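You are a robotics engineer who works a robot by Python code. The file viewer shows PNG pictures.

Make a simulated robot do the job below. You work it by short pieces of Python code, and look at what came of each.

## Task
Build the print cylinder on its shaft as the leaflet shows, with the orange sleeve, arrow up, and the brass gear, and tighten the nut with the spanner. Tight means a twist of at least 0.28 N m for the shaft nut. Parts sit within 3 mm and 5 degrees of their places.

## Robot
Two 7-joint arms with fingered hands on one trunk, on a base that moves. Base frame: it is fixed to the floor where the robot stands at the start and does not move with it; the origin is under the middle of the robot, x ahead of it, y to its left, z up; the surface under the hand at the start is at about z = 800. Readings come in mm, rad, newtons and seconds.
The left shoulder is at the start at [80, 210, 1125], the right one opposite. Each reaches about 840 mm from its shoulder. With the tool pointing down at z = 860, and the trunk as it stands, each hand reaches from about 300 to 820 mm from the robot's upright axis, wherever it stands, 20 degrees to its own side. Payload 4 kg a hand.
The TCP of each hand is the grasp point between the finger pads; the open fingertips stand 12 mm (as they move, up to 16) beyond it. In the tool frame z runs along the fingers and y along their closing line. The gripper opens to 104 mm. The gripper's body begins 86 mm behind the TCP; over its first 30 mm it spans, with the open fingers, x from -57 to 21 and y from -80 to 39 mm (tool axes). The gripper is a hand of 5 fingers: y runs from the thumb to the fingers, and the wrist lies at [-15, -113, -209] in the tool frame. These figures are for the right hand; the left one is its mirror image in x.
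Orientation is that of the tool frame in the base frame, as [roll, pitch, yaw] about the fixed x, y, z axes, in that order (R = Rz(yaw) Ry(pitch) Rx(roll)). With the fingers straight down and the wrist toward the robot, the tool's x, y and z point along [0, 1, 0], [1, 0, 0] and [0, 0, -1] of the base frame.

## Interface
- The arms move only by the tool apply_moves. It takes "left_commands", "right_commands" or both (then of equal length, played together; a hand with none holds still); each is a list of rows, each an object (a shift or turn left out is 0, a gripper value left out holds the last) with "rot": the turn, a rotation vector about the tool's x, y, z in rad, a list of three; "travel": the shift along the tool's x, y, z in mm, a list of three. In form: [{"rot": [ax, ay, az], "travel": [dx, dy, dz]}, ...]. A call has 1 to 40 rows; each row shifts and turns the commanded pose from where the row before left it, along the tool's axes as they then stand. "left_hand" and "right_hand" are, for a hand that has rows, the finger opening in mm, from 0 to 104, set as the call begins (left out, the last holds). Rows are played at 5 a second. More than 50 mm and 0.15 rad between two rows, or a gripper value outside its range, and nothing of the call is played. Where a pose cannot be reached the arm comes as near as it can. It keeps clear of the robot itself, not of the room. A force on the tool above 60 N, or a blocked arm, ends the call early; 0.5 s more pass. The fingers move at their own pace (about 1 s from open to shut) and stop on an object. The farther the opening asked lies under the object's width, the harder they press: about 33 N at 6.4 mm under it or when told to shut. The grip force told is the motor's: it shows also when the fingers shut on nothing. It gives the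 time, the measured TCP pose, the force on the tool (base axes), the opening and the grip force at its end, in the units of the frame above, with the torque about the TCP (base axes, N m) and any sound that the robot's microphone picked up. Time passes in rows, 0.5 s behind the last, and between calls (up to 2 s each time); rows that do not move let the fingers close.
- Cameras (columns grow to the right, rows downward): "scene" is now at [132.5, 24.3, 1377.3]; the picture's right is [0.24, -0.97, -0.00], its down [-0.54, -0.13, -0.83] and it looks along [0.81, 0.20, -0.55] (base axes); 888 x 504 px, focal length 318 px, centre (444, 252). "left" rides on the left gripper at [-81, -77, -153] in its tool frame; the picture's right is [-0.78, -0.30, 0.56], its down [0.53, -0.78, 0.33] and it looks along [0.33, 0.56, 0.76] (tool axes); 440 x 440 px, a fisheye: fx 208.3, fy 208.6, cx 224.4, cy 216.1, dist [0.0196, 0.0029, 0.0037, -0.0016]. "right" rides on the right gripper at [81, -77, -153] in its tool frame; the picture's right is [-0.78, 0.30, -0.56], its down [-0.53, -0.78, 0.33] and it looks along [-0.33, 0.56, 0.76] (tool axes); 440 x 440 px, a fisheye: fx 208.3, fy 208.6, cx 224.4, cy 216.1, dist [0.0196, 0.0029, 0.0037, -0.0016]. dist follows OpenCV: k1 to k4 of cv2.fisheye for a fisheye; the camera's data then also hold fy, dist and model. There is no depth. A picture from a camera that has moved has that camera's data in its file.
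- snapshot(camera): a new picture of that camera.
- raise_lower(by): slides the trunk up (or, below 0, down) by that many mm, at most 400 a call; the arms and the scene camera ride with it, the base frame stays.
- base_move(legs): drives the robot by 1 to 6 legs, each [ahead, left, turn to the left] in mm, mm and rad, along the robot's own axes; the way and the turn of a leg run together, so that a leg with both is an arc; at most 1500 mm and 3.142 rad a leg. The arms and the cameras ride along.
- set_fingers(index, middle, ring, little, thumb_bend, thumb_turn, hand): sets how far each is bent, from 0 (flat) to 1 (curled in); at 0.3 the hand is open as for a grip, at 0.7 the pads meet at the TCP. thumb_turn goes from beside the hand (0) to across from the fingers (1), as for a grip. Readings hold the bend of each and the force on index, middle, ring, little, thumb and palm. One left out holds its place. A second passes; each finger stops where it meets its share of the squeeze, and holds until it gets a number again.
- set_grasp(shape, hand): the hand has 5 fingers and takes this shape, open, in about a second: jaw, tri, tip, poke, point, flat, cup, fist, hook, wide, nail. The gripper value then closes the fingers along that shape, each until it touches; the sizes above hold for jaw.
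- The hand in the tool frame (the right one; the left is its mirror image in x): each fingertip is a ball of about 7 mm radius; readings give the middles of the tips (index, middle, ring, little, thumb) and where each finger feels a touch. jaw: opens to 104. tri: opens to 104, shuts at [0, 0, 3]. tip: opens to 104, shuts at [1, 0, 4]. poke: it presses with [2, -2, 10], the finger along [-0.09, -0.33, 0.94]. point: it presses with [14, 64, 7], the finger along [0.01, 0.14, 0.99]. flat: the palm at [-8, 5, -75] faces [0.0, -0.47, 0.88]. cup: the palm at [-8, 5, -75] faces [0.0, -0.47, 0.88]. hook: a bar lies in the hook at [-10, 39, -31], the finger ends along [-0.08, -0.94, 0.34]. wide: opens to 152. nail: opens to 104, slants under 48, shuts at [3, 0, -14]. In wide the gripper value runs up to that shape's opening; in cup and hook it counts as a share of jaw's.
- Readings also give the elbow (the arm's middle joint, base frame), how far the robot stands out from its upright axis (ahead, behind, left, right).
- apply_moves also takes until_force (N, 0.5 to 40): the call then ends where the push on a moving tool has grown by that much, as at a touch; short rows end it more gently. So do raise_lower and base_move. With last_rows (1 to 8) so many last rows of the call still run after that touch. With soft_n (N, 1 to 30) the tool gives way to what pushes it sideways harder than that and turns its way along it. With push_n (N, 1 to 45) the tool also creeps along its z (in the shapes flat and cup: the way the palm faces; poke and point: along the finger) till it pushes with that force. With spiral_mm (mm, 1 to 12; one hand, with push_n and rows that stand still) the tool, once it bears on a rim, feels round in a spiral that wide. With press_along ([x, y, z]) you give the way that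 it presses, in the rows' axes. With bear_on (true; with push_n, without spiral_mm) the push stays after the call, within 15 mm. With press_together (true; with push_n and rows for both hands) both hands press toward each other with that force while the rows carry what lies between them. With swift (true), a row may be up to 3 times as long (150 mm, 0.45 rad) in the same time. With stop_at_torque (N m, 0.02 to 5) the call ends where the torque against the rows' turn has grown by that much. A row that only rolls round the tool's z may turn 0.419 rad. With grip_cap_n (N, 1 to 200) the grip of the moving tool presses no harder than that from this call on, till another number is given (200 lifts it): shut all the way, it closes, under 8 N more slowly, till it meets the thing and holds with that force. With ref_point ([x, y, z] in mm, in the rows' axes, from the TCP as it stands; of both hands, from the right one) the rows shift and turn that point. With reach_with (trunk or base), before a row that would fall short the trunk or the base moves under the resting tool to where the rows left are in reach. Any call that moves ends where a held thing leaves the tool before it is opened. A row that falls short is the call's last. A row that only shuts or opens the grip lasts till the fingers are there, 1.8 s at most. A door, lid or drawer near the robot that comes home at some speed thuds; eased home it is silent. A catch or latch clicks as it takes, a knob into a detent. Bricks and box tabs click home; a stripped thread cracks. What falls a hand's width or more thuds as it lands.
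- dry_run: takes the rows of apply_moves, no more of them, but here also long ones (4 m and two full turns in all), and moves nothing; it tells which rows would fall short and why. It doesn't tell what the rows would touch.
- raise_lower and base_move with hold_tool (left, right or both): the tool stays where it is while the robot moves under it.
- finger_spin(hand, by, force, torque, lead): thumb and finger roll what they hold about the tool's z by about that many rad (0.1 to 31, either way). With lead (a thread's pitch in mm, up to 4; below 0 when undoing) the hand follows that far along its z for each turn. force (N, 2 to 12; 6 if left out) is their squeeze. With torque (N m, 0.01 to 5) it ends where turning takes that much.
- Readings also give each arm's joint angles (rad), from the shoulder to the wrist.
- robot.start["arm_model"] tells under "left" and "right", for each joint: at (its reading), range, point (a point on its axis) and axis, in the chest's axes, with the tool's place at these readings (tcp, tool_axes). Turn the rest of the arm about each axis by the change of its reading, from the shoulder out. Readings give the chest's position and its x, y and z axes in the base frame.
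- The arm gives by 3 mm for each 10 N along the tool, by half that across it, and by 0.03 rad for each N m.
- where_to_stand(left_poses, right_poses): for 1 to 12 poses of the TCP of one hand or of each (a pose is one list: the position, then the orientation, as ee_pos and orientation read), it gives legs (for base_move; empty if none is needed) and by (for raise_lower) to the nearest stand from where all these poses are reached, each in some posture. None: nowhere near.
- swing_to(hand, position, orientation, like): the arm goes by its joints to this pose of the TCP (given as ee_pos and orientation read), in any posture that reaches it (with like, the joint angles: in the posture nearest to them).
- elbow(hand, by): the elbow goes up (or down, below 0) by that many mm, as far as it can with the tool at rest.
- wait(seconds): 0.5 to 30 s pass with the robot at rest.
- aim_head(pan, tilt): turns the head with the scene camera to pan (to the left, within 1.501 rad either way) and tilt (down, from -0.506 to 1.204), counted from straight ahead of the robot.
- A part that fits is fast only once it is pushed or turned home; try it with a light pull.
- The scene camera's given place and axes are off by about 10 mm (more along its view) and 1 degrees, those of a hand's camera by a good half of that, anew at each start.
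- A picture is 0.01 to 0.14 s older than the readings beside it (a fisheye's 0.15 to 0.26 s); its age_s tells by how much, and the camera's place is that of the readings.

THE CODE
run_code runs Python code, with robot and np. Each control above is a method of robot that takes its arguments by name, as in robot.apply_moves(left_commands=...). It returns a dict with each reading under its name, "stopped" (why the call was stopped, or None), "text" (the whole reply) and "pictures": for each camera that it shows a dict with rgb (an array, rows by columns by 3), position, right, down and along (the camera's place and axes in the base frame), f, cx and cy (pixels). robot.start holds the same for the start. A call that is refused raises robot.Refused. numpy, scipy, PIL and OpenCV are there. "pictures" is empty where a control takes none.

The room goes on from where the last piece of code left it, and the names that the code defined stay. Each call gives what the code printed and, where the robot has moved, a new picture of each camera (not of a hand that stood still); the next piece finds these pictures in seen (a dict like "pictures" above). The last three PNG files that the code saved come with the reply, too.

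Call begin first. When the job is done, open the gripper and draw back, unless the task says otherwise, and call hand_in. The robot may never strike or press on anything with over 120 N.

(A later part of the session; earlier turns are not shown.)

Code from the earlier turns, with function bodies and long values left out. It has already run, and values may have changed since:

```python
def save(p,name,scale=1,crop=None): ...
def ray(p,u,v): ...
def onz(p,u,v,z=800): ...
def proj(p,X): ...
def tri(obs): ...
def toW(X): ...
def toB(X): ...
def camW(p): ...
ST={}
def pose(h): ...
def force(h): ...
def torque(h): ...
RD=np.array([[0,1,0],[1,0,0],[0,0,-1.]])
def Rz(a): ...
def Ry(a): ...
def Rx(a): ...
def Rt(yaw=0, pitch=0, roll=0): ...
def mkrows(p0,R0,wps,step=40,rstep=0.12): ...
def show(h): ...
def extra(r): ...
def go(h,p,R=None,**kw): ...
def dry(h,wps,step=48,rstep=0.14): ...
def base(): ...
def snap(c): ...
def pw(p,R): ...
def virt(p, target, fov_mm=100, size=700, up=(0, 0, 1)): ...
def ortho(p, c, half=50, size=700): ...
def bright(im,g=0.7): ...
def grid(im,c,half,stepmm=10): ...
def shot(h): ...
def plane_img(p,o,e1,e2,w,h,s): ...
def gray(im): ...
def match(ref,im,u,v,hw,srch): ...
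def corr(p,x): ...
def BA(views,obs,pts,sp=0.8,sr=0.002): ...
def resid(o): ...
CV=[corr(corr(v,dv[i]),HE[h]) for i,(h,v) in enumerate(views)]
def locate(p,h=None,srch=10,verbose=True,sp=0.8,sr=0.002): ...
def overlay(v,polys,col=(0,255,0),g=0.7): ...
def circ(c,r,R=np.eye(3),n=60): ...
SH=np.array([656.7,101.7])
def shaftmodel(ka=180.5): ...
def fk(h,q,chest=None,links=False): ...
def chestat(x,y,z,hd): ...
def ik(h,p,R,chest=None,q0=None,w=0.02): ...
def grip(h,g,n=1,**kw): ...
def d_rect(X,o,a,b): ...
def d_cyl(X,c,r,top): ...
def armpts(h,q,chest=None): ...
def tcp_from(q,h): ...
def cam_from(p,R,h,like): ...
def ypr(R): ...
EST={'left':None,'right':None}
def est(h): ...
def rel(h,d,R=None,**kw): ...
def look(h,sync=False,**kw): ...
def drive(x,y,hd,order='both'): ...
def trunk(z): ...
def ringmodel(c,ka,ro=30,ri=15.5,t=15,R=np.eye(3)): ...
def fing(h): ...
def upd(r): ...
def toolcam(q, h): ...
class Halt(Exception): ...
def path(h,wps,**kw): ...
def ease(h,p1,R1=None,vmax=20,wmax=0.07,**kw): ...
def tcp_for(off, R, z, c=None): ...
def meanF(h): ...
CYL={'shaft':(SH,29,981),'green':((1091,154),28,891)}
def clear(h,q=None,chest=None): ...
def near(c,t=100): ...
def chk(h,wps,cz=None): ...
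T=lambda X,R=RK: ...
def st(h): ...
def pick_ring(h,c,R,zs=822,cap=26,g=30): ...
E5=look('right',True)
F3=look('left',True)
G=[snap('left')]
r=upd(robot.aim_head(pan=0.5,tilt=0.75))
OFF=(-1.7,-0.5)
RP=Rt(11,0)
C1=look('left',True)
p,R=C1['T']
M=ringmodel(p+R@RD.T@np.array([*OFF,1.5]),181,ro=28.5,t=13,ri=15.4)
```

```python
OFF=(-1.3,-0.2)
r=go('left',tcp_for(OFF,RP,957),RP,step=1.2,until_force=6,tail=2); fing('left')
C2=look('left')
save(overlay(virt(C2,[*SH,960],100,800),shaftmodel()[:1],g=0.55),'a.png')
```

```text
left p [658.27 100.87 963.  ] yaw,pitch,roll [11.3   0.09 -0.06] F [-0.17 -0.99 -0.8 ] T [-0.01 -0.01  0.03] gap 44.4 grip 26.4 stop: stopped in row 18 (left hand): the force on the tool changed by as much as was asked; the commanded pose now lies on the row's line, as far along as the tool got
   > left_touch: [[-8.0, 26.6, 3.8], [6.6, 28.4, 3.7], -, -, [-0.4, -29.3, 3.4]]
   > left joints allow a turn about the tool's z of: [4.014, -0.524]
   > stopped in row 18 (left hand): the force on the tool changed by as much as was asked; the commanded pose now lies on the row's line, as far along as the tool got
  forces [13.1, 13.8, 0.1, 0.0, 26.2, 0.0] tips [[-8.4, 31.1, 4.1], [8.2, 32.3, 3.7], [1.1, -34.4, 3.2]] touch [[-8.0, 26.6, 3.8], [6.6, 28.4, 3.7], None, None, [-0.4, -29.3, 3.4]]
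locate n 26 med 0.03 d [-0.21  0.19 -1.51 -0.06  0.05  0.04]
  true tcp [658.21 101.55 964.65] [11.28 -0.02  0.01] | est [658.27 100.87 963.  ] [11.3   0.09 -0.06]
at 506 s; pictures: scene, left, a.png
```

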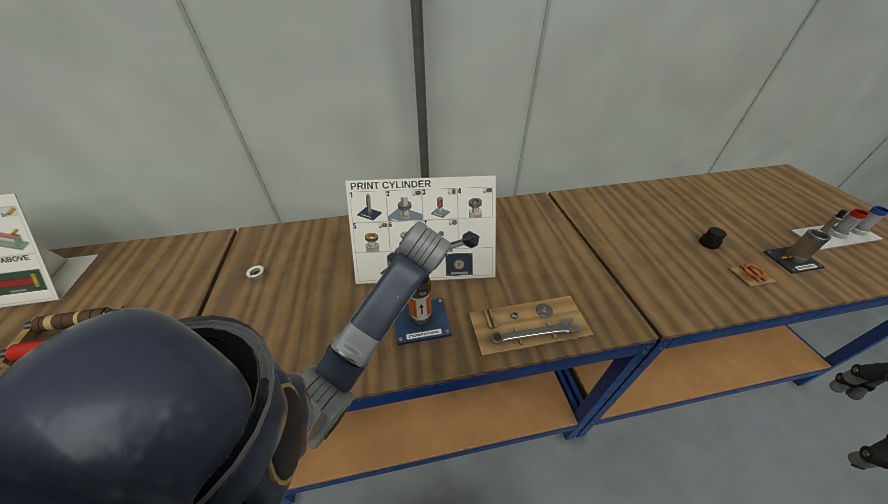

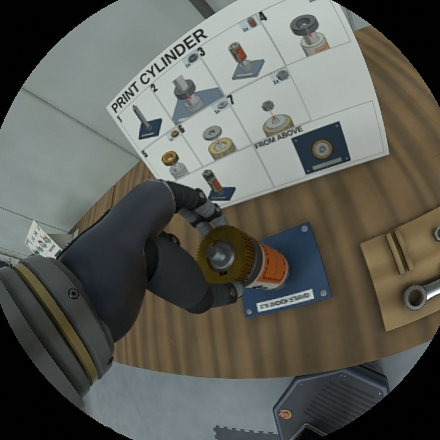

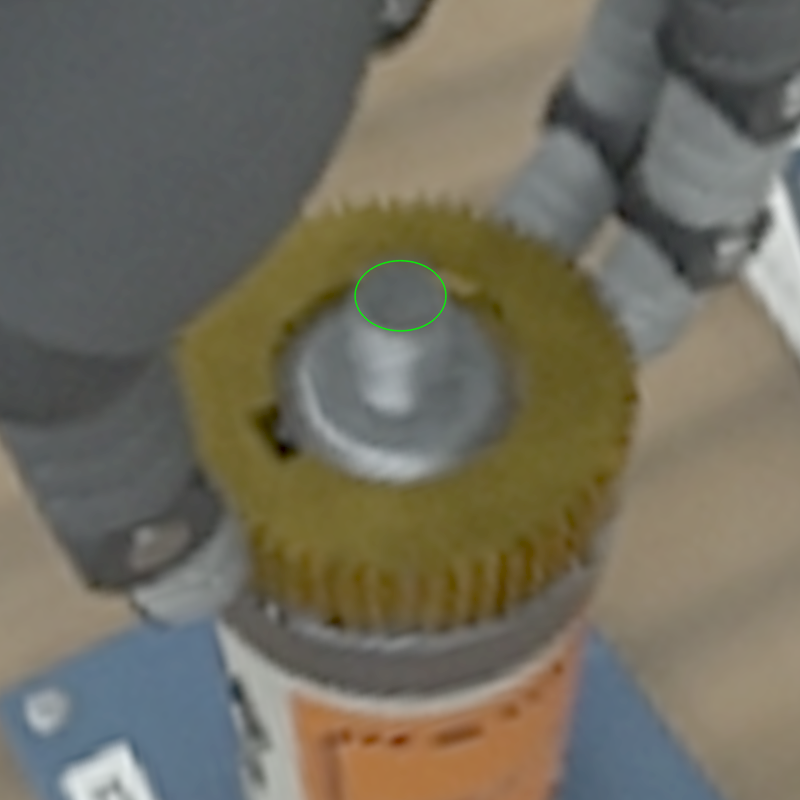

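```python
grip('left',76,4,grip_cap_n=200)
p,R=est('left')
go('left',[p[0],p[1],1020],R,step=12,until_force=6,quiet=True)
ease('left',[640,260,1030],Rt(-25,15,0),vmax=30,quiet=True)
ease('left',[640,250,930],Rt(-40,32,0),tail=3); st('left')
D1=look('left',True)
M=[circ([*SH,z],r)[:] for z,r in [(830,29),(845.5,29),(936,29),(951.5,29),(964.5,28.3)]]
v=virt(D1,[*SH,905],190,950)
save(np.hstack([bright(v['rgb']),overlay(v,M,g=0.7)]),'a.png')
ease('left',[620,260,1100],Rt(-25,5,0),vmax=30,quiet=True)
drive(60,-200,-10)
r=upd(robot.aim_head(pan=0.15,tilt=0.85))
show('left');show('right')
```

```text
left p [642.01 249.8  930.  ] yaw,pitch,roll [-40.23  31.6   -0.07] F [ 0.42 -0.15  0.4 ] T [ 0.03 -0.03 -0.03] gap 75.9 grip 0.0 stop: None
   > left_mean force: [0.0, 0.12, -0.29]
   > right_mean force: [-0.26, 0.06, -0.04]
   > left joints allow a turn about the tool's z of: [4.712, -1.745]
  q [1.555, -0.031, -0.4, 1.77, 1.101, -1.264, -1.251] {} chest z 1277.3
locate n 21 med 0.05 d [-0.8  -0.28  0.64 -0.06  0.05  0.07]
  true tcp [641.65 249.67 930.88] [-40.24  31.54  -0.03] | est [640. 250. 930.] [-40.  32.  -0.]
stopped None
base (array([  55.44, -198.98, 1279.5 ]), np.float64(-10.02304771619175))
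left p [ 494.55  156.73 1099.6 ] yaw,pitch,roll [ 4.94  5.31 -0.  ] F [-0.46 -0.98  0.7 ] T [-0.01  0.03 -0.01] gap 75.9 grip 0.1 stop: None
right p [ 459.47 -606.57 1107.4 ] yaw,pitch,roll [-15.13   3.01   0.23] F [ 0.3   0.56 -0.6 ] T [-0.01 -0.04 -0.03] gap 78.4 grip 0.1 stop: None
at 525 s; pictures: scene, right, left, a.png
```

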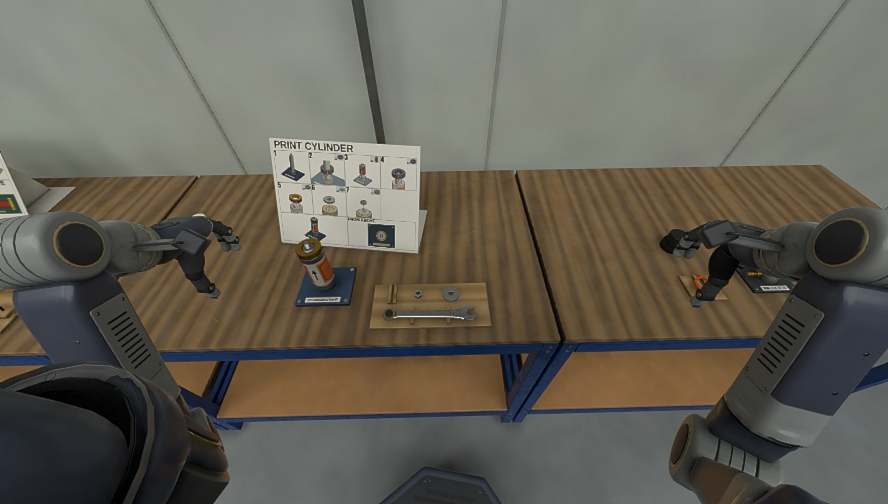

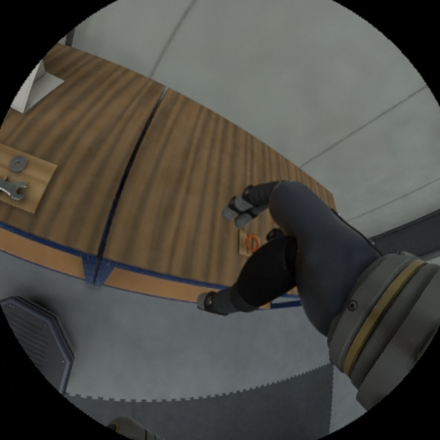

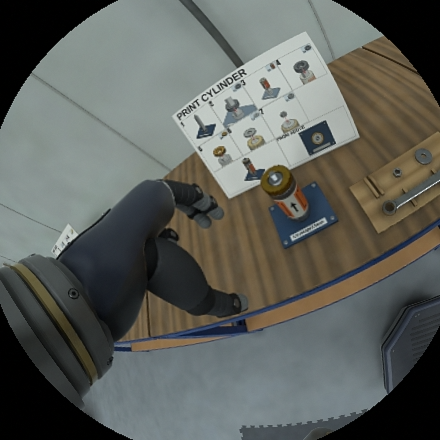

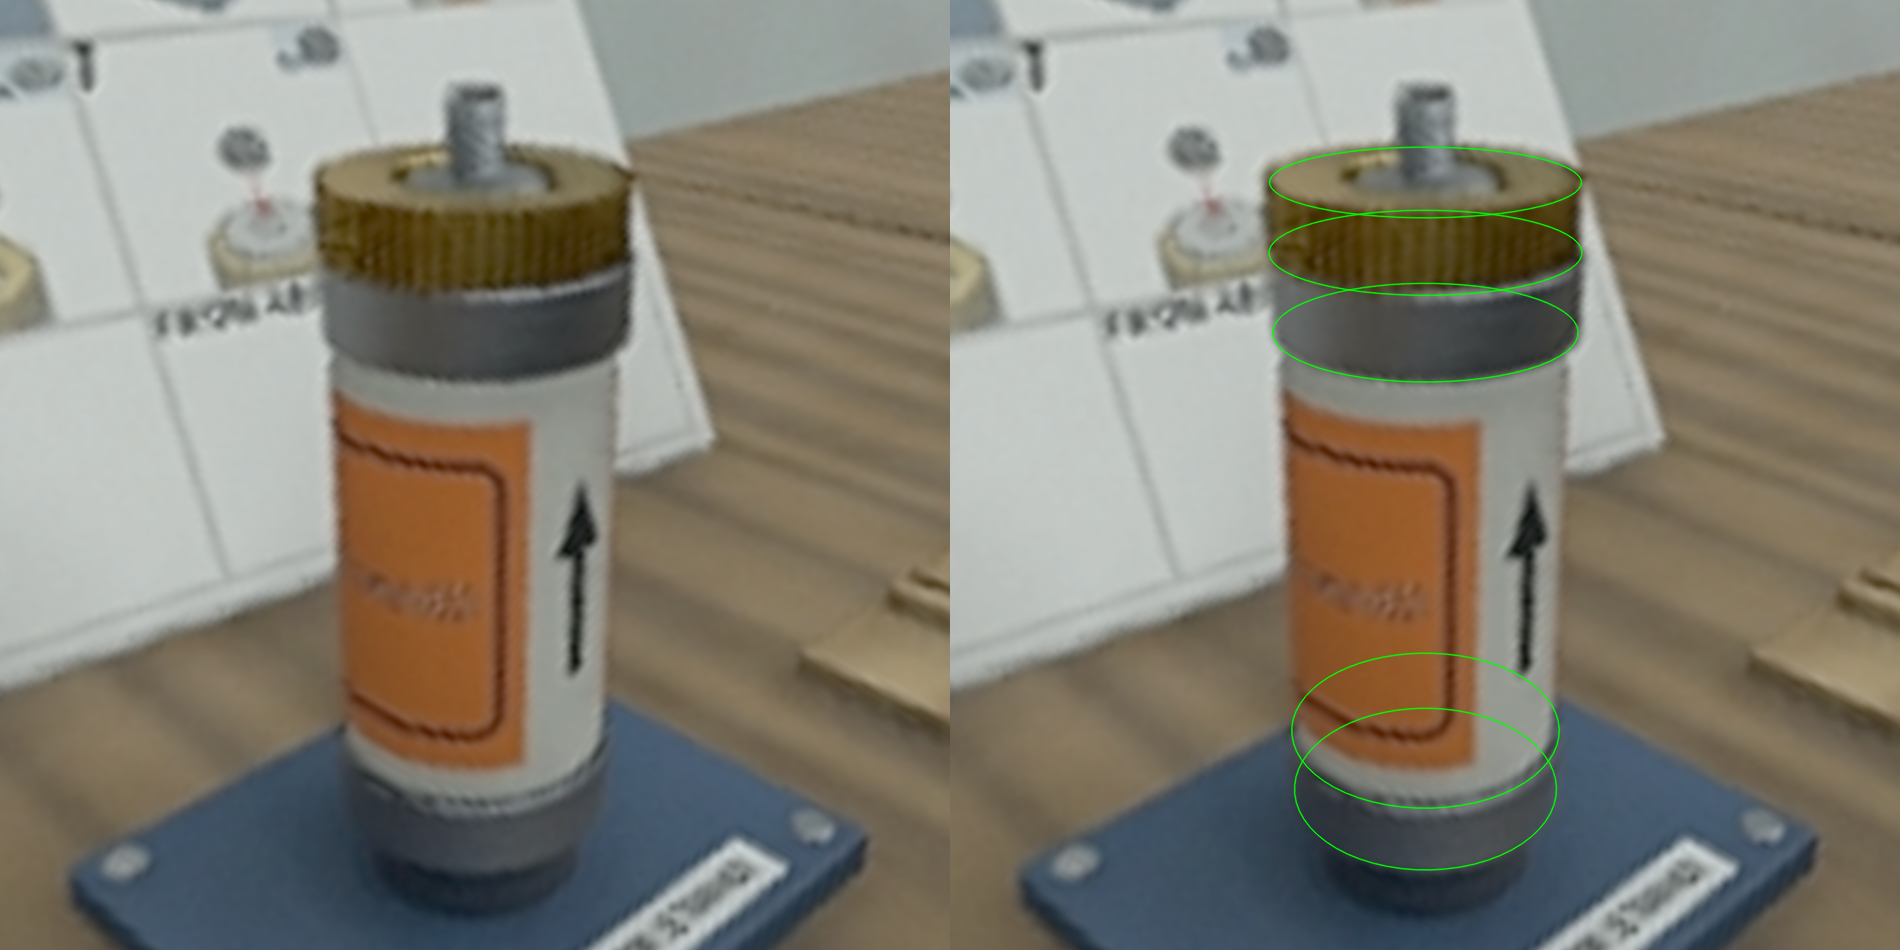

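```python
CYL['shaft']=(SH,30,981)
chk('left',[([560,-100,1050],Rt(0,0)),([600,-150,900],Rt(-10,0)),([617,-232,815],Rt(-10,0)),([617,-145,815],Rt(-10,0)),([*SH,960],Rt(0,0))])
ease('left',[560,-100,1060],Rt(0,0),vmax=35,quiet=True)
r=upd(robot.set_grasp(shape='nail',hand='left')); grip('left',54,3)
ease('left',[610,-130,880],Rt(-10,0),vmax=25,tail=3); st('left')
T1=look('left',True)
ease('left',[630,-200,870],Rt(-35,10),vmax=25,tail=3); st('left')
T2=look('left',True)
save(np.vstack([grid(bright(ortho(t,[600,-180,808],150,1500),0.7),[600,-180],150,10)[400:1100] for t in (T1,T2)]),'a.png')
```

```text
[ 560 -100 1050] 0.0 [ 0.56  0.66 -0.81  2.    0.2  -1.86  0.58] {}
[ 600 -150  900] 0.0 [ 0.58  0.43 -0.96  1.63  0.09 -1.29  0.45] {}
[ 617 -232  815] 0.0 [ 0.26  0.52 -0.97  1.23 -0.   -1.04  0.75] {'bench': (86, 'hand'), 'tray': (58, 'hand')}
[ 617 -145  815] 0.0 [ 0.57  0.38 -0.96  1.38  0.05 -1.    0.44] {'bench': (86, 'hand'), 'tray': (58, 'hand')}
[657. 102. 960.] 0.0 [ 0.98  0.65 -0.72  1.51  0.45 -1.34  0.  ] {'shaft': (51, 'hand')}
left p [ 608.6  -131.39  878.8 ] yaw,pitch,roll [-10.19  -0.15   0.17] F [0.15 0.28 0.5 ] T [0. 0. 0.] gap 54.1 grip 0.1 stop: None
   > left_mean force: [0.07, -0.21, 0.09]
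   > right_mean force: [0.19, -0.24, -0.59]
   > left joints allow a turn about the tool's z of: [3.142, -2.793]
  q [0.656, 0.405, -0.983, 1.599, 0.106, -1.216, 0.386] {} chest z 1279.6
locate n 19 med 0.02 d [ 0.36 -0.44 -1.39 -0.06 -0.09 -0.04]
  true tcp [ 607.73 -130.19  879.8 ] [-10.08  -0.05   0.22] | est [ 610. -130.  880.] [-10.  -0.   0.]
left p [ 629.51 -199.82  870.7 ] yaw,pitch,roll [-34.87   9.89  -0.06] F [-0.78  0.1  -0.5 ] T [ 0.    0.01 -0.01] gap 54.1 grip 0.0 stop: None
   > left_mean force: [-0.3, 0.33, 0.15]
   > right_mean force: [0.03, 0.17, -0.14]
   > left joints allow a turn about the tool's z of: [2.269, -3.142]
  q [0.658, 0.473, -1.075, 1.45, 0.435, -0.859, -0.024] {} chest z 1279.7
locate n 7 med 0.05 d [-0.03 -0.04 -0.56  0.02 -0.07 -0.04]
  true tcp [ 630.05 -199.62  871.05] [-34.88   9.95  -0.06] | est [ 630. -200.  870.] [-35.  10.   0.]
at 537 s; pictures: scene, left, a.png
```

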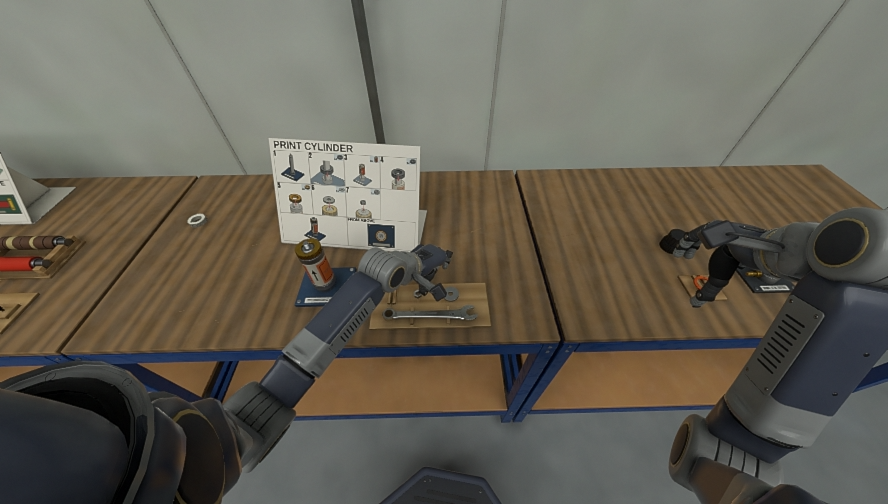

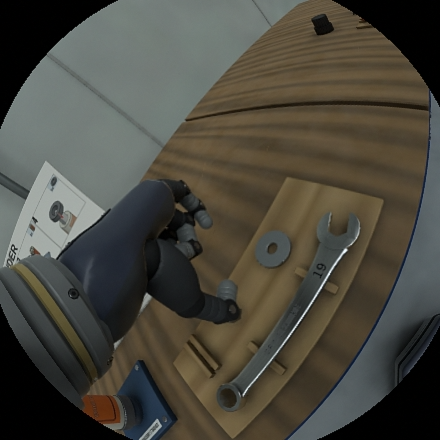

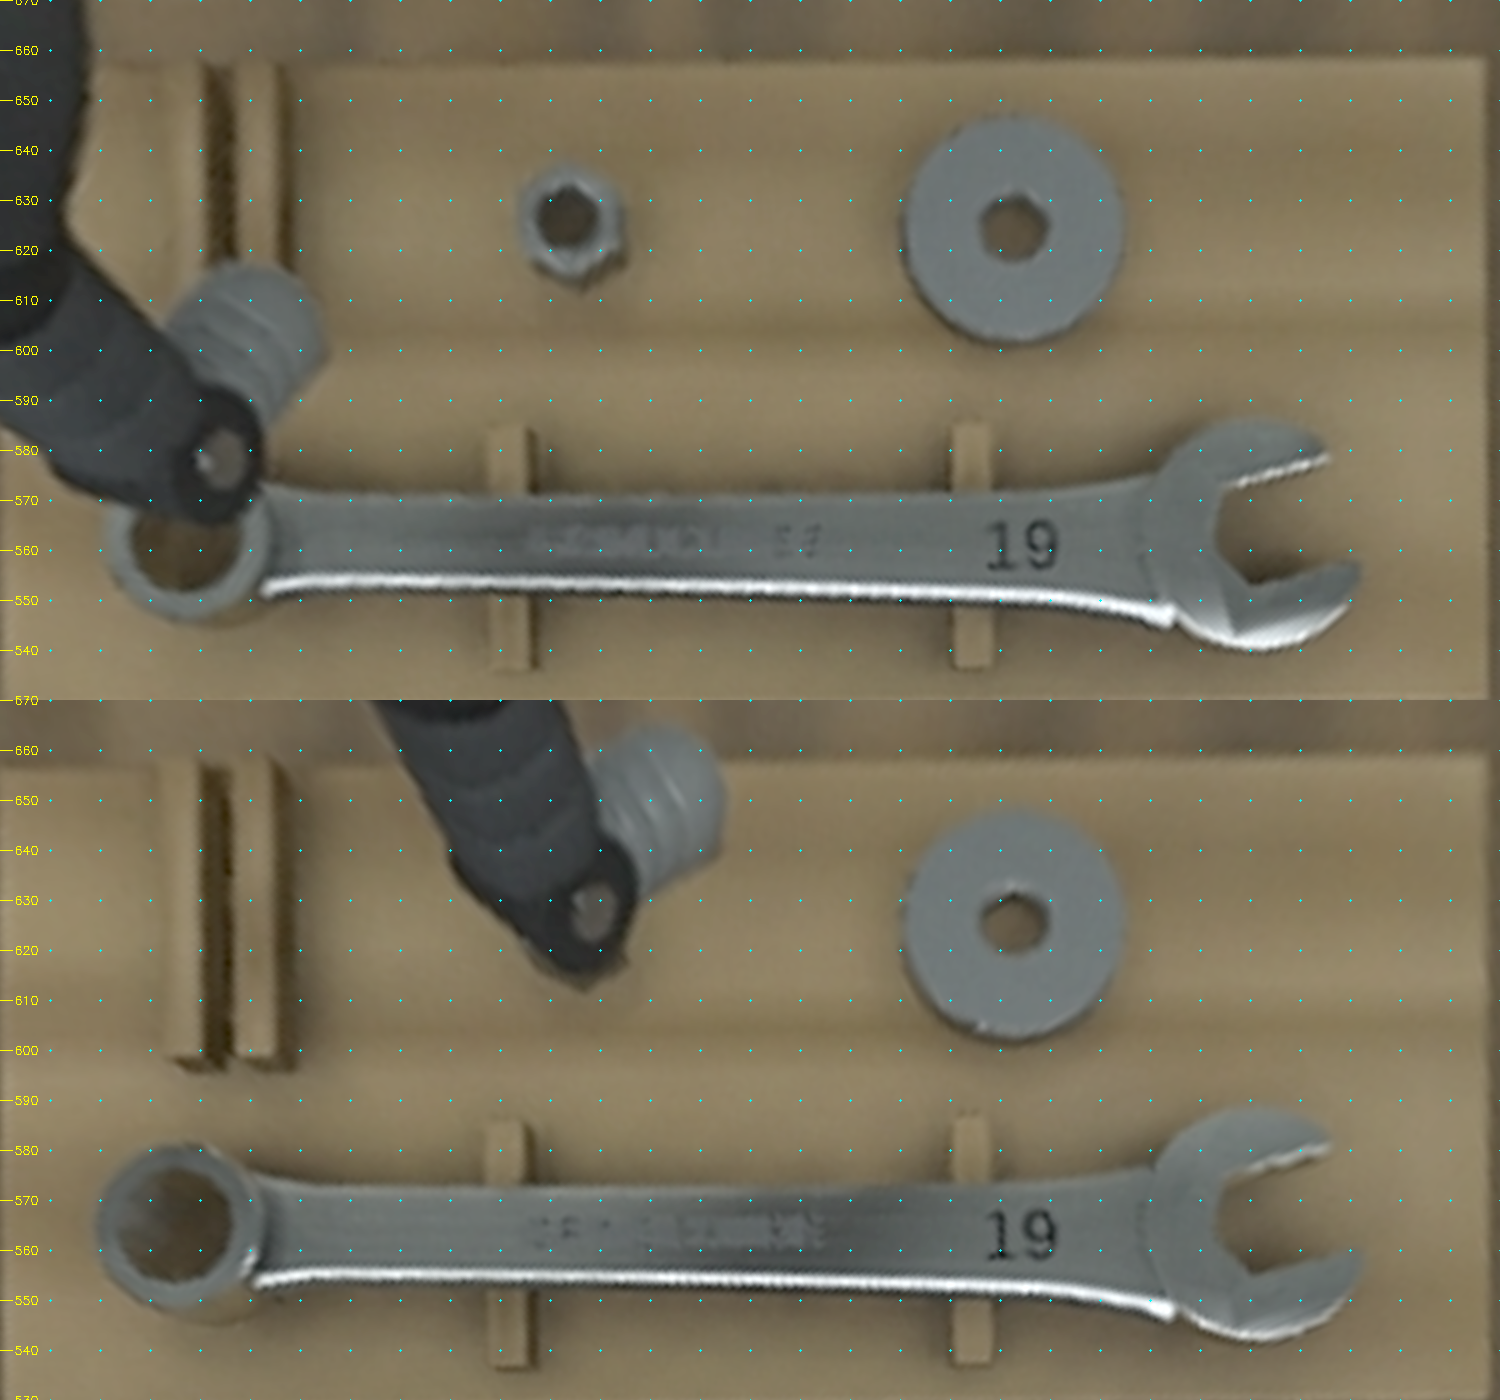

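```python
def o2p(v,x,y,z): return (v,*proj(v,np.array([x,y,z],float))[0])
Y=lambda u:-180+(750-u)*0.2
X1=lambda v:670-v*0.2
X2=lambda v:670-(v-700)*0.2
ims=[grid(bright(ortho(t,[600,-180,808],150,1500),0.6),[600,-180],150,10)[400:1100] for t in (CV[14],CV[15])]
save(np.vstack(ims),'a.png')
ims=[bright(virt(t,[625,-232.6,806],70,500)['rgb']) for t in (T2,CV[15],E5)]
ims2=[bright(virt(t,[624,-145,808],50,500)['rgb']) for t in (T1,CV[15],E5)]
save(np.vstack([np.hstack(ims),np.hstack(ims2)]),'b.png')
```

```text
at 537 s; pictures: a.png, b.png
```

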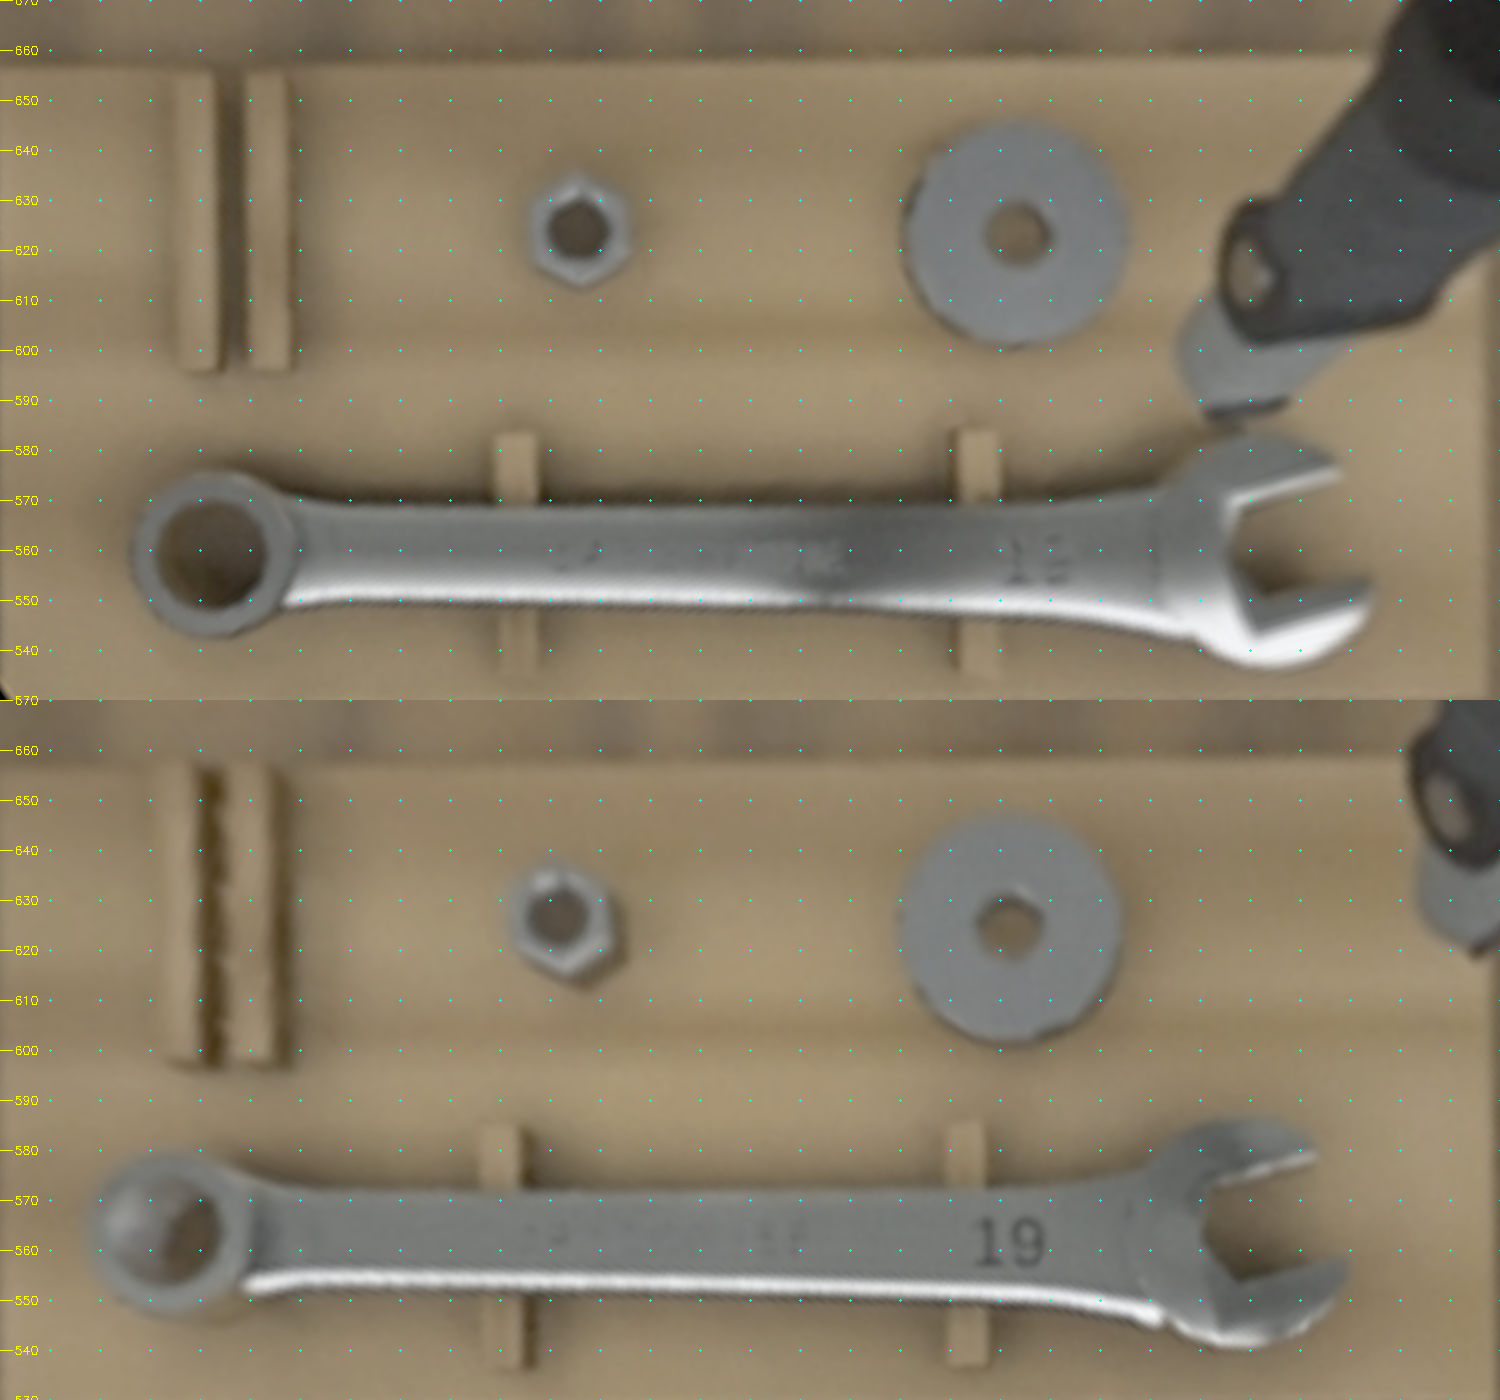

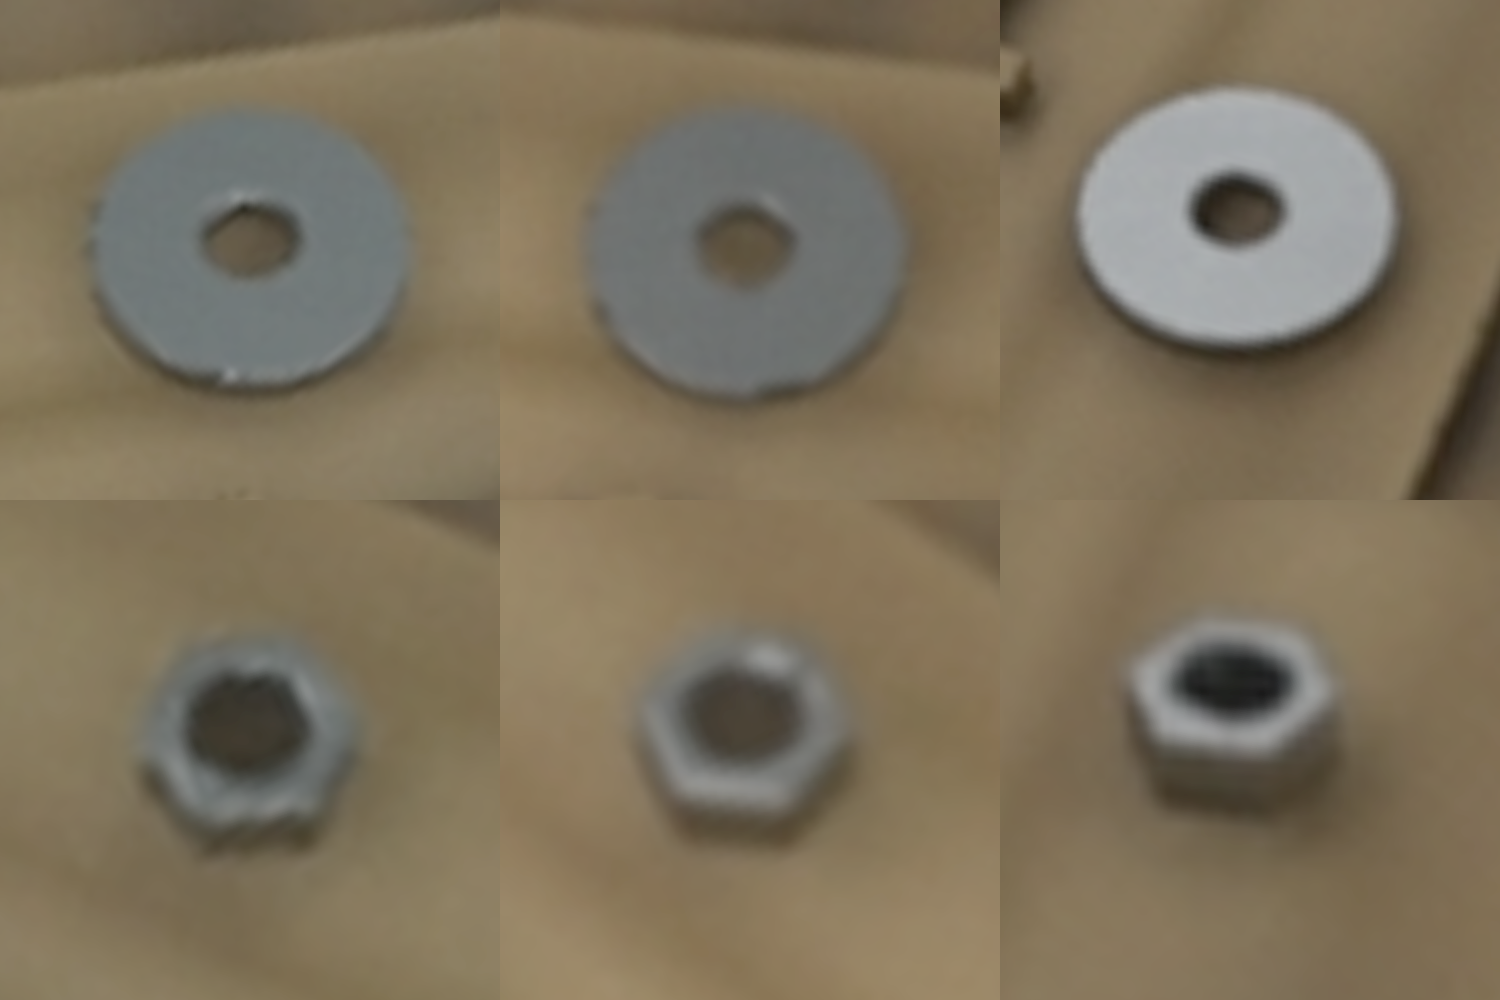

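```python
def T4(a,b,c,d):
    o=[]
    for v,uv,Xf in ((T1,a,X1),(T2,b,X2),(CV[14],c,X1),(CV[15],d,X2)):
        if uv: o.append(o2p(v,Xf(uv[1]),Y(uv[0]),808))
    return tri(o)
print('washer',T4((1013,228),(1013,923),(1018,233),(1009,927)))
print('nut',T4((568,217),None,(580,229),(558,916)))
print('ring end',T4((186,540),(177,1224),(212,554),(165,1231)))
print('jaw tip far',T4((1330,457),(1332,1147),(1341,472),(1318,1154)))
print('jaw tip near',T4((1360,565),(1362,1252),(1374,580),(1349,1260)))
print('9',T4((1041,546),(1039,1235),(1057,562),(1027,1241)))
print('ribL',T4((509,425),(505,1120),(516,431),(500,1124)), 'ribR',T4((971,421),(970,1115),(978,428),(965,1120)))
print('corner',T4((1486,58),(1487,755),(1480,57),None))
v=virt(E5,[625,-232.6,806],70,500); print(tri([(v,237,209),o2p(T2,X2(923),Y(1013),808),o2p(CV[14],X1(233),Y(1018),808)]))
v=virt(E5,[624,-145,808],50,500); print(tri([(v,233,182),o2p(T1,X1(217),Y(568),808),o2p(CV[14],X1(229),Y(580),808)]))
```

```text
washer (array([ 622.44, -232.09,  812.32]), [array([-0. , -0.1]), array([0.1, 0.1]), array([0., 0.]), array([ 0. , -0.1])])
nut (array([ 622.12, -145.9 ,  817.08]), [array([0., 0.]), array([-0.,  0.]), array([ 0.1, -0. ])])
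ring end (array([559.34, -77.  , 824.69]), [array([-0.3, -0.5]), array([-0.1,  0.3]), array([-0.2,  0.3]), array([-0.1,  0.4])])
jaw tip far (array([ 575.4 , -291.25,  819.79]), [array([ 0.1, -0.2]), array([0.2, 0.2]), array([ 0.2, -0.1]), array([-0.1, -0.1])])
jaw tip near (array([ 554.94, -296.55,  821.11]), [array([-0. , -0.5]), array([0.5, 0. ]), array([ 0.1, -0.2]), array([-0.4, -0.4])])
9 (array([ 558.25, -236.07,  821.84]), [array([-0. , -0.2]), array([ 0.2, -0.1]), array([ 0. , -0.1]), array([-0.3, -0.2])])
ribL (array([ 583.2 , -133.45,  814.19]), [array([-0.2,  0.1]), array([0., 0.]), array([-0.1,  0.1]), array([0.2, 0.1])]) ribR (array([ 583.99, -223.63,  814.15]), [array([-0. , -0.1]), array([0.2, 0.1]), array([ 0., -0.]), array([ 0. , -0.1])])
corner (array([ 659.18, -327.47,  807.05]), [array([-0.2,  0.1]), array([0.2, 0.4]), array([0.4, 0.1])])
(array([ 622.41, -231.86,  812.92]), [array([-2. ,  0.9]), array([-0.2,  0.1]), array([ 0. , -0.1])])
(array([ 622.3 , -145.84,  816.98]), [array([-2. ,  0.9]), array([-0.1, -0. ]), array([-0. , -0.1])])
at 537 s; pictures: none, as the robot has not moved
```

```python
wc=np.array([622.4,-232.0])
RWs=Rt(-20,0)
ease('left',[*wc,850],RWs,vmax=15,hand=49,tail=4); fing('left')
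T3=look('left',True)
tp=np.array(ST['left_fingertips']); print(tp[[0,4]])
def tipmid(h):
    tp=np.array(ST[h+'_fingertips']); return (tp[0]+tp[4])/2
m=tipmid('left'); o=RWs@np.array([m[0],m[1],0])
go('left',[wc[0]-o[0],wc[1]-o[1],818],RWs,step=6,tail=3,until_force=3)
T4_=look('left',True); p,R=T4_['T']; tp=np.array(ST['left_fingertips'])
save(overlay(virt(T4_,[*wc,818],100,900),[circ([*wc,812.6],22),[p+R@tp[0]],[p+R@tp[4]]],g=0.6),'a.png'); print(p+R@tp[0],p+R@tp[4])
```

```text
left p [ 623.24 -230.54  849.3 ] yaw,pitch,roll [-20.21   0.15  -0.29] F [-1.41  0.19 -0.3 ] T [-0.04 -0.02  0.03] gap 49.4 grip 0.1 stop: None
   > left_mean force: [0.2, -0.12, 0.09]
   > right_mean force: [-0.03, -0.05, 0.08]
   > left joints allow a turn about the tool's z of: [1.92, -1.92]
  forces [0.0, 0.0, 0.0, 0.0, 0.0, 0.0] tips [[-1.0, 30.5, -13.2], [8.4, -3.7, -48.0], [-1.4, -32.1, -13.3]] touch None
locate n 11 med 0.03 d [ 0.97 -0.19 -0.88 -0.02 -0.05 -0.07]
  true tcp [ 623.4  -232.24  849.63] [-20.19   0.16  -0.23] | est [ 622.4 -232.   850. ] [-20.  -0.   0.]
[[ -1.   30.5 -13.2]
 [ -1.4 -32.1 -13.3]]
left p [ 624.21 -231.42  817.1 ] yaw,pitch,roll [-19.64  -0.09   0.23] F [0.21 0.06 0.2 ] T [ 0.04 -0.01 -0.02] gap 49.4 grip 0.2 stop: None
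   > left_mean force: [-0.02, -0.33, 0.1]
   > right_mean force: [-0.02, 0.24, 0.1]
   > left joints allow a turn about the tool's z of: [1.745, -1.745]
locate n 8 med 0.06 d [ 0.51  0.39  1.19  0.02  0.02 -0.07]
  true tcp [ 623.09 -230.93  818.6 ] [-19.68  -0.12   0.24] | est [ 623.56 -231.15  818.  ] [-20.  -0.   0.]
[ 651.48 -242.2   831.73] [ 592.4  -221.5   831.96]
at 543 s; pictures: scene, left, a.png
```

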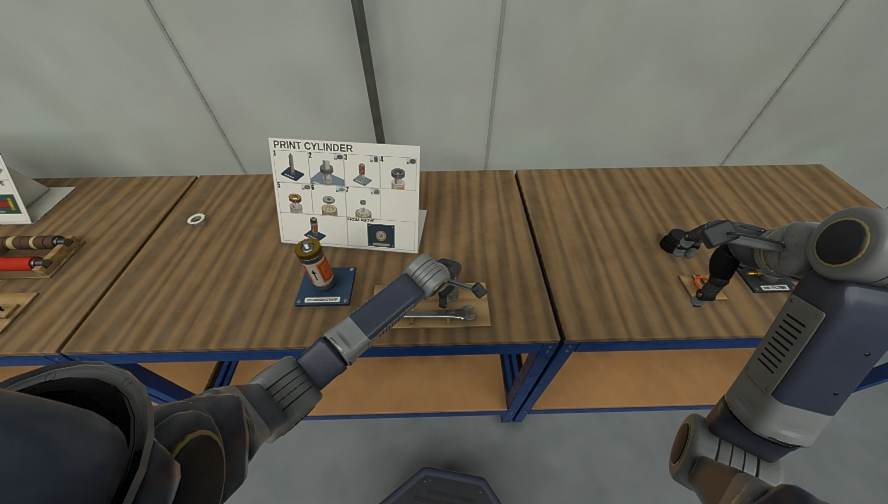

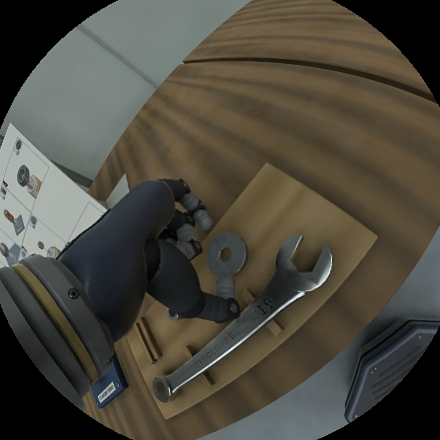

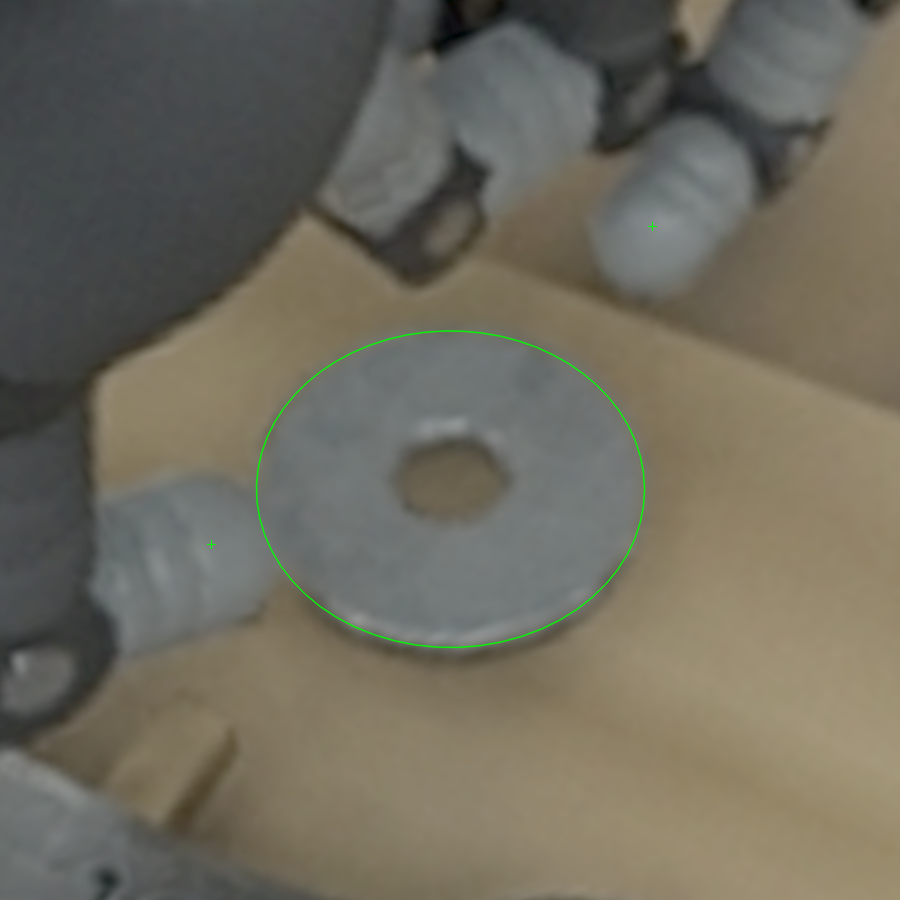

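```python
RWs=Rt(-75,0)
chk('left',[([*wc,850],RWs),([*wc,800],RWs)])
rel('left',[0,0,35],step=10,quiet=True)
o=RWs@np.array([m[0],m[1],0])
ease('left',[wc[0]-o[0],wc[1]-o[1],850],RWs,wmax=.12,tail=3); st('left')
T3=look('left',True)
go('left',[wc[0]-o[0],wc[1]-o[1],812],RWs,step=6,tail=3,until_force=3)
T4_=look('left',True); p,R=T4_['T']; tp=np.array(ST['left_fingertips'])
save(overlay(virt(T4_,[*wc,818],100,900),[circ([*wc,812.6],22),[p+R@tp[0]],[p+R@tp[4]]],g=0.6),'a.png'); print(p+R@tp[0],p+R@tp[4])
```

```text
[ 622. -232.  850.] 0.0 [ 0.34  0.72 -0.83  1.03  1.   -1.13 -0.9 ] {'tray': (94, 'hand')}
[ 622. -232.  800.] 0.0 [ 0.29  0.69 -0.82  0.88  1.04 -1.01 -1.02] {'bench': (72, 'hand'), 'tray': (44, 'hand')}
left p [ 625.7  -233.45  849.1 ] yaw,pitch,roll [-75.1    0.09   0.  ] F [-0.39  1.   -0.1 ] T [ 0.02 -0.01  0.01] gap 49.4 grip 0.1 stop: None
   > left_mean force: [-0.35, 0.45, 0.26]
   > right_mean force: [0.19, 0.14, -0.51]
   > left joints allow a turn about the tool's z of: [0.873, -2.793]
  q [0.41, 0.789, -1.028, 1.023, 1.134, -1.052, -0.867] {'tray': (94, 'hand')} chest z 1277.7
locate: too few 2
  true tcp [ 624.01 -231.88  849.82] [-75.25   0.08  -0.03] | est [ 623.77 -232.46  850.  ] [-75.  -0.   0.]
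left p [ 624.1  -232.62  811.3 ] yaw,pitch,roll [-75.1    0.09   0.  ] F [-0.71  0.02  0.  ] T [-0.02 -0.02  0.02] gap 49.4 grip 0.0 stop: None
   > left_mean force: [0.1, 0.19, -0.38]
   > right_mean force: [-0.02, 0.08, -0.26]
   > left joints allow a turn about the tool's z of: [0.698, -2.618]
locate: too few 2
  true tcp [ 623.93 -230.57  811.99] [-75.19   0.13  -0.02] | est [ 623.77 -232.46  812.  ] [-75.  -0.   0.]
[ 630.76 -260.28  825.26] [ 614.38 -199.86  825.22]
at 550 s; pictures: scene, left, a.png
```

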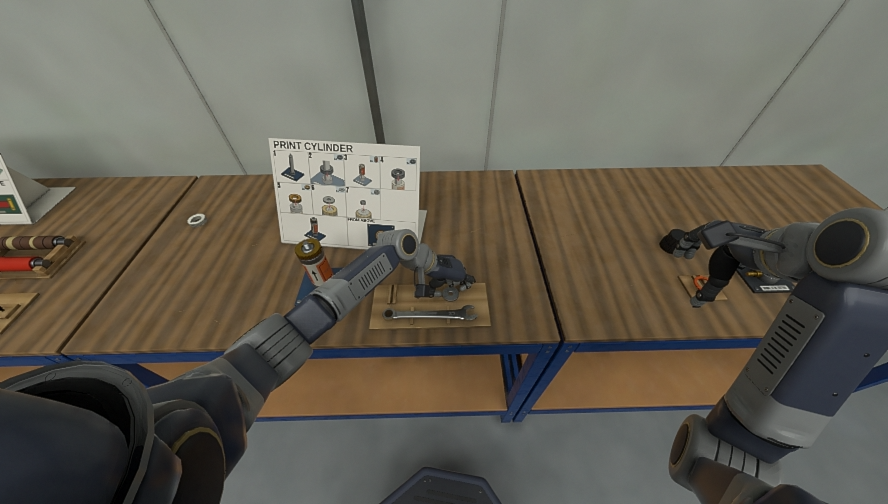

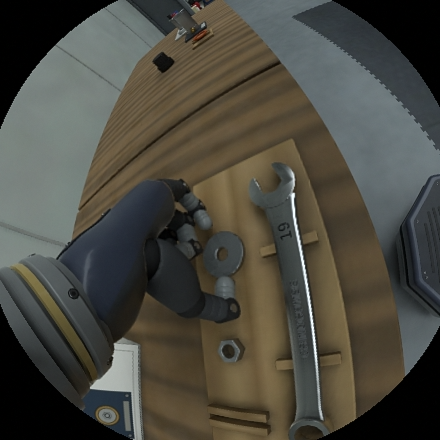

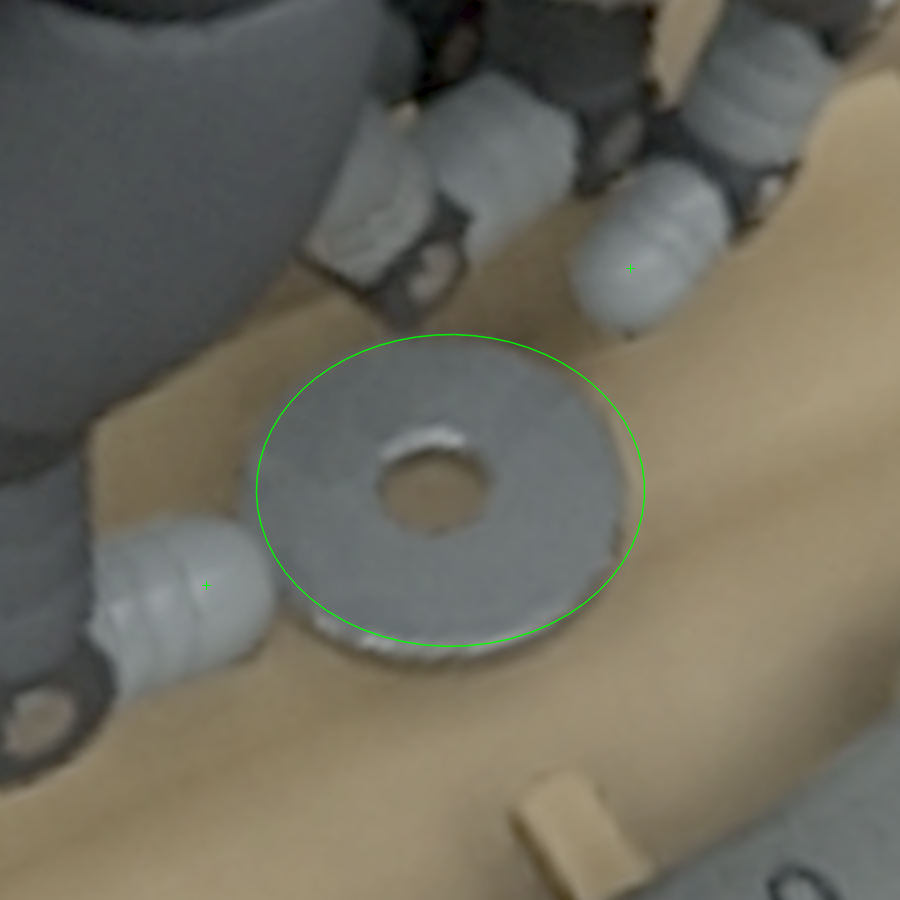

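```python
EST['left']=(np.array([623.9,-232.5,811.7]),Rt(-75.1,0.1,0))
r=go('left',[623.8,-232.5,794],RWs,step=1.2,until_force=2.5); fing('left')
T4_=look('left'); p,R=T4_['T']; tp=np.array(ST['left_fingertips'])
save(overlay(virt(T4_,[*wc,815],90,800),[circ([*wc,812.6],22)],g=0.6),'a.png'); print(p+R@tp[0],p+R@tp[4])
```

```text
left p [ 625.24 -232.23  803.2 ] yaw,pitch,roll [-75.1    0.09   0.  ] F [-0.07 -0.07  0.2 ] T [0.01 0.01 0.01] gap 49.3 grip 0.0 stop: stopped in row 10 (left hand): the force on the tool changed by as much as was asked; the commanded pose now lies on the row's line, as far along as the tool got
   > left joints allow a turn about the tool's z of: [0.698, -2.618]
   > stopped in row 10 (left hand): the force on the tool changed by as much as was asked; the commanded pose now lies on the row's line, as far along as the tool got
  forces [0.1, 0.0, 0.0, 0.0, 0.0, 0.0] tips [[-1.0, 31.3, -12.8], [8.4, -3.7, -48.0], [-1.5, -32.5, -14.3]] touch None
locate: too few 1
  true tcp [ 624.21 -230.75  802.08] [-75.24   0.04  -0.01] | est [ 625.24 -232.23  803.2 ] [-75.1    0.09   0.  ]
[ 631.22 -261.27  814.9 ] [ 614.48 -199.7   816.36]
at 552 s; pictures: scene, left, a.png
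```

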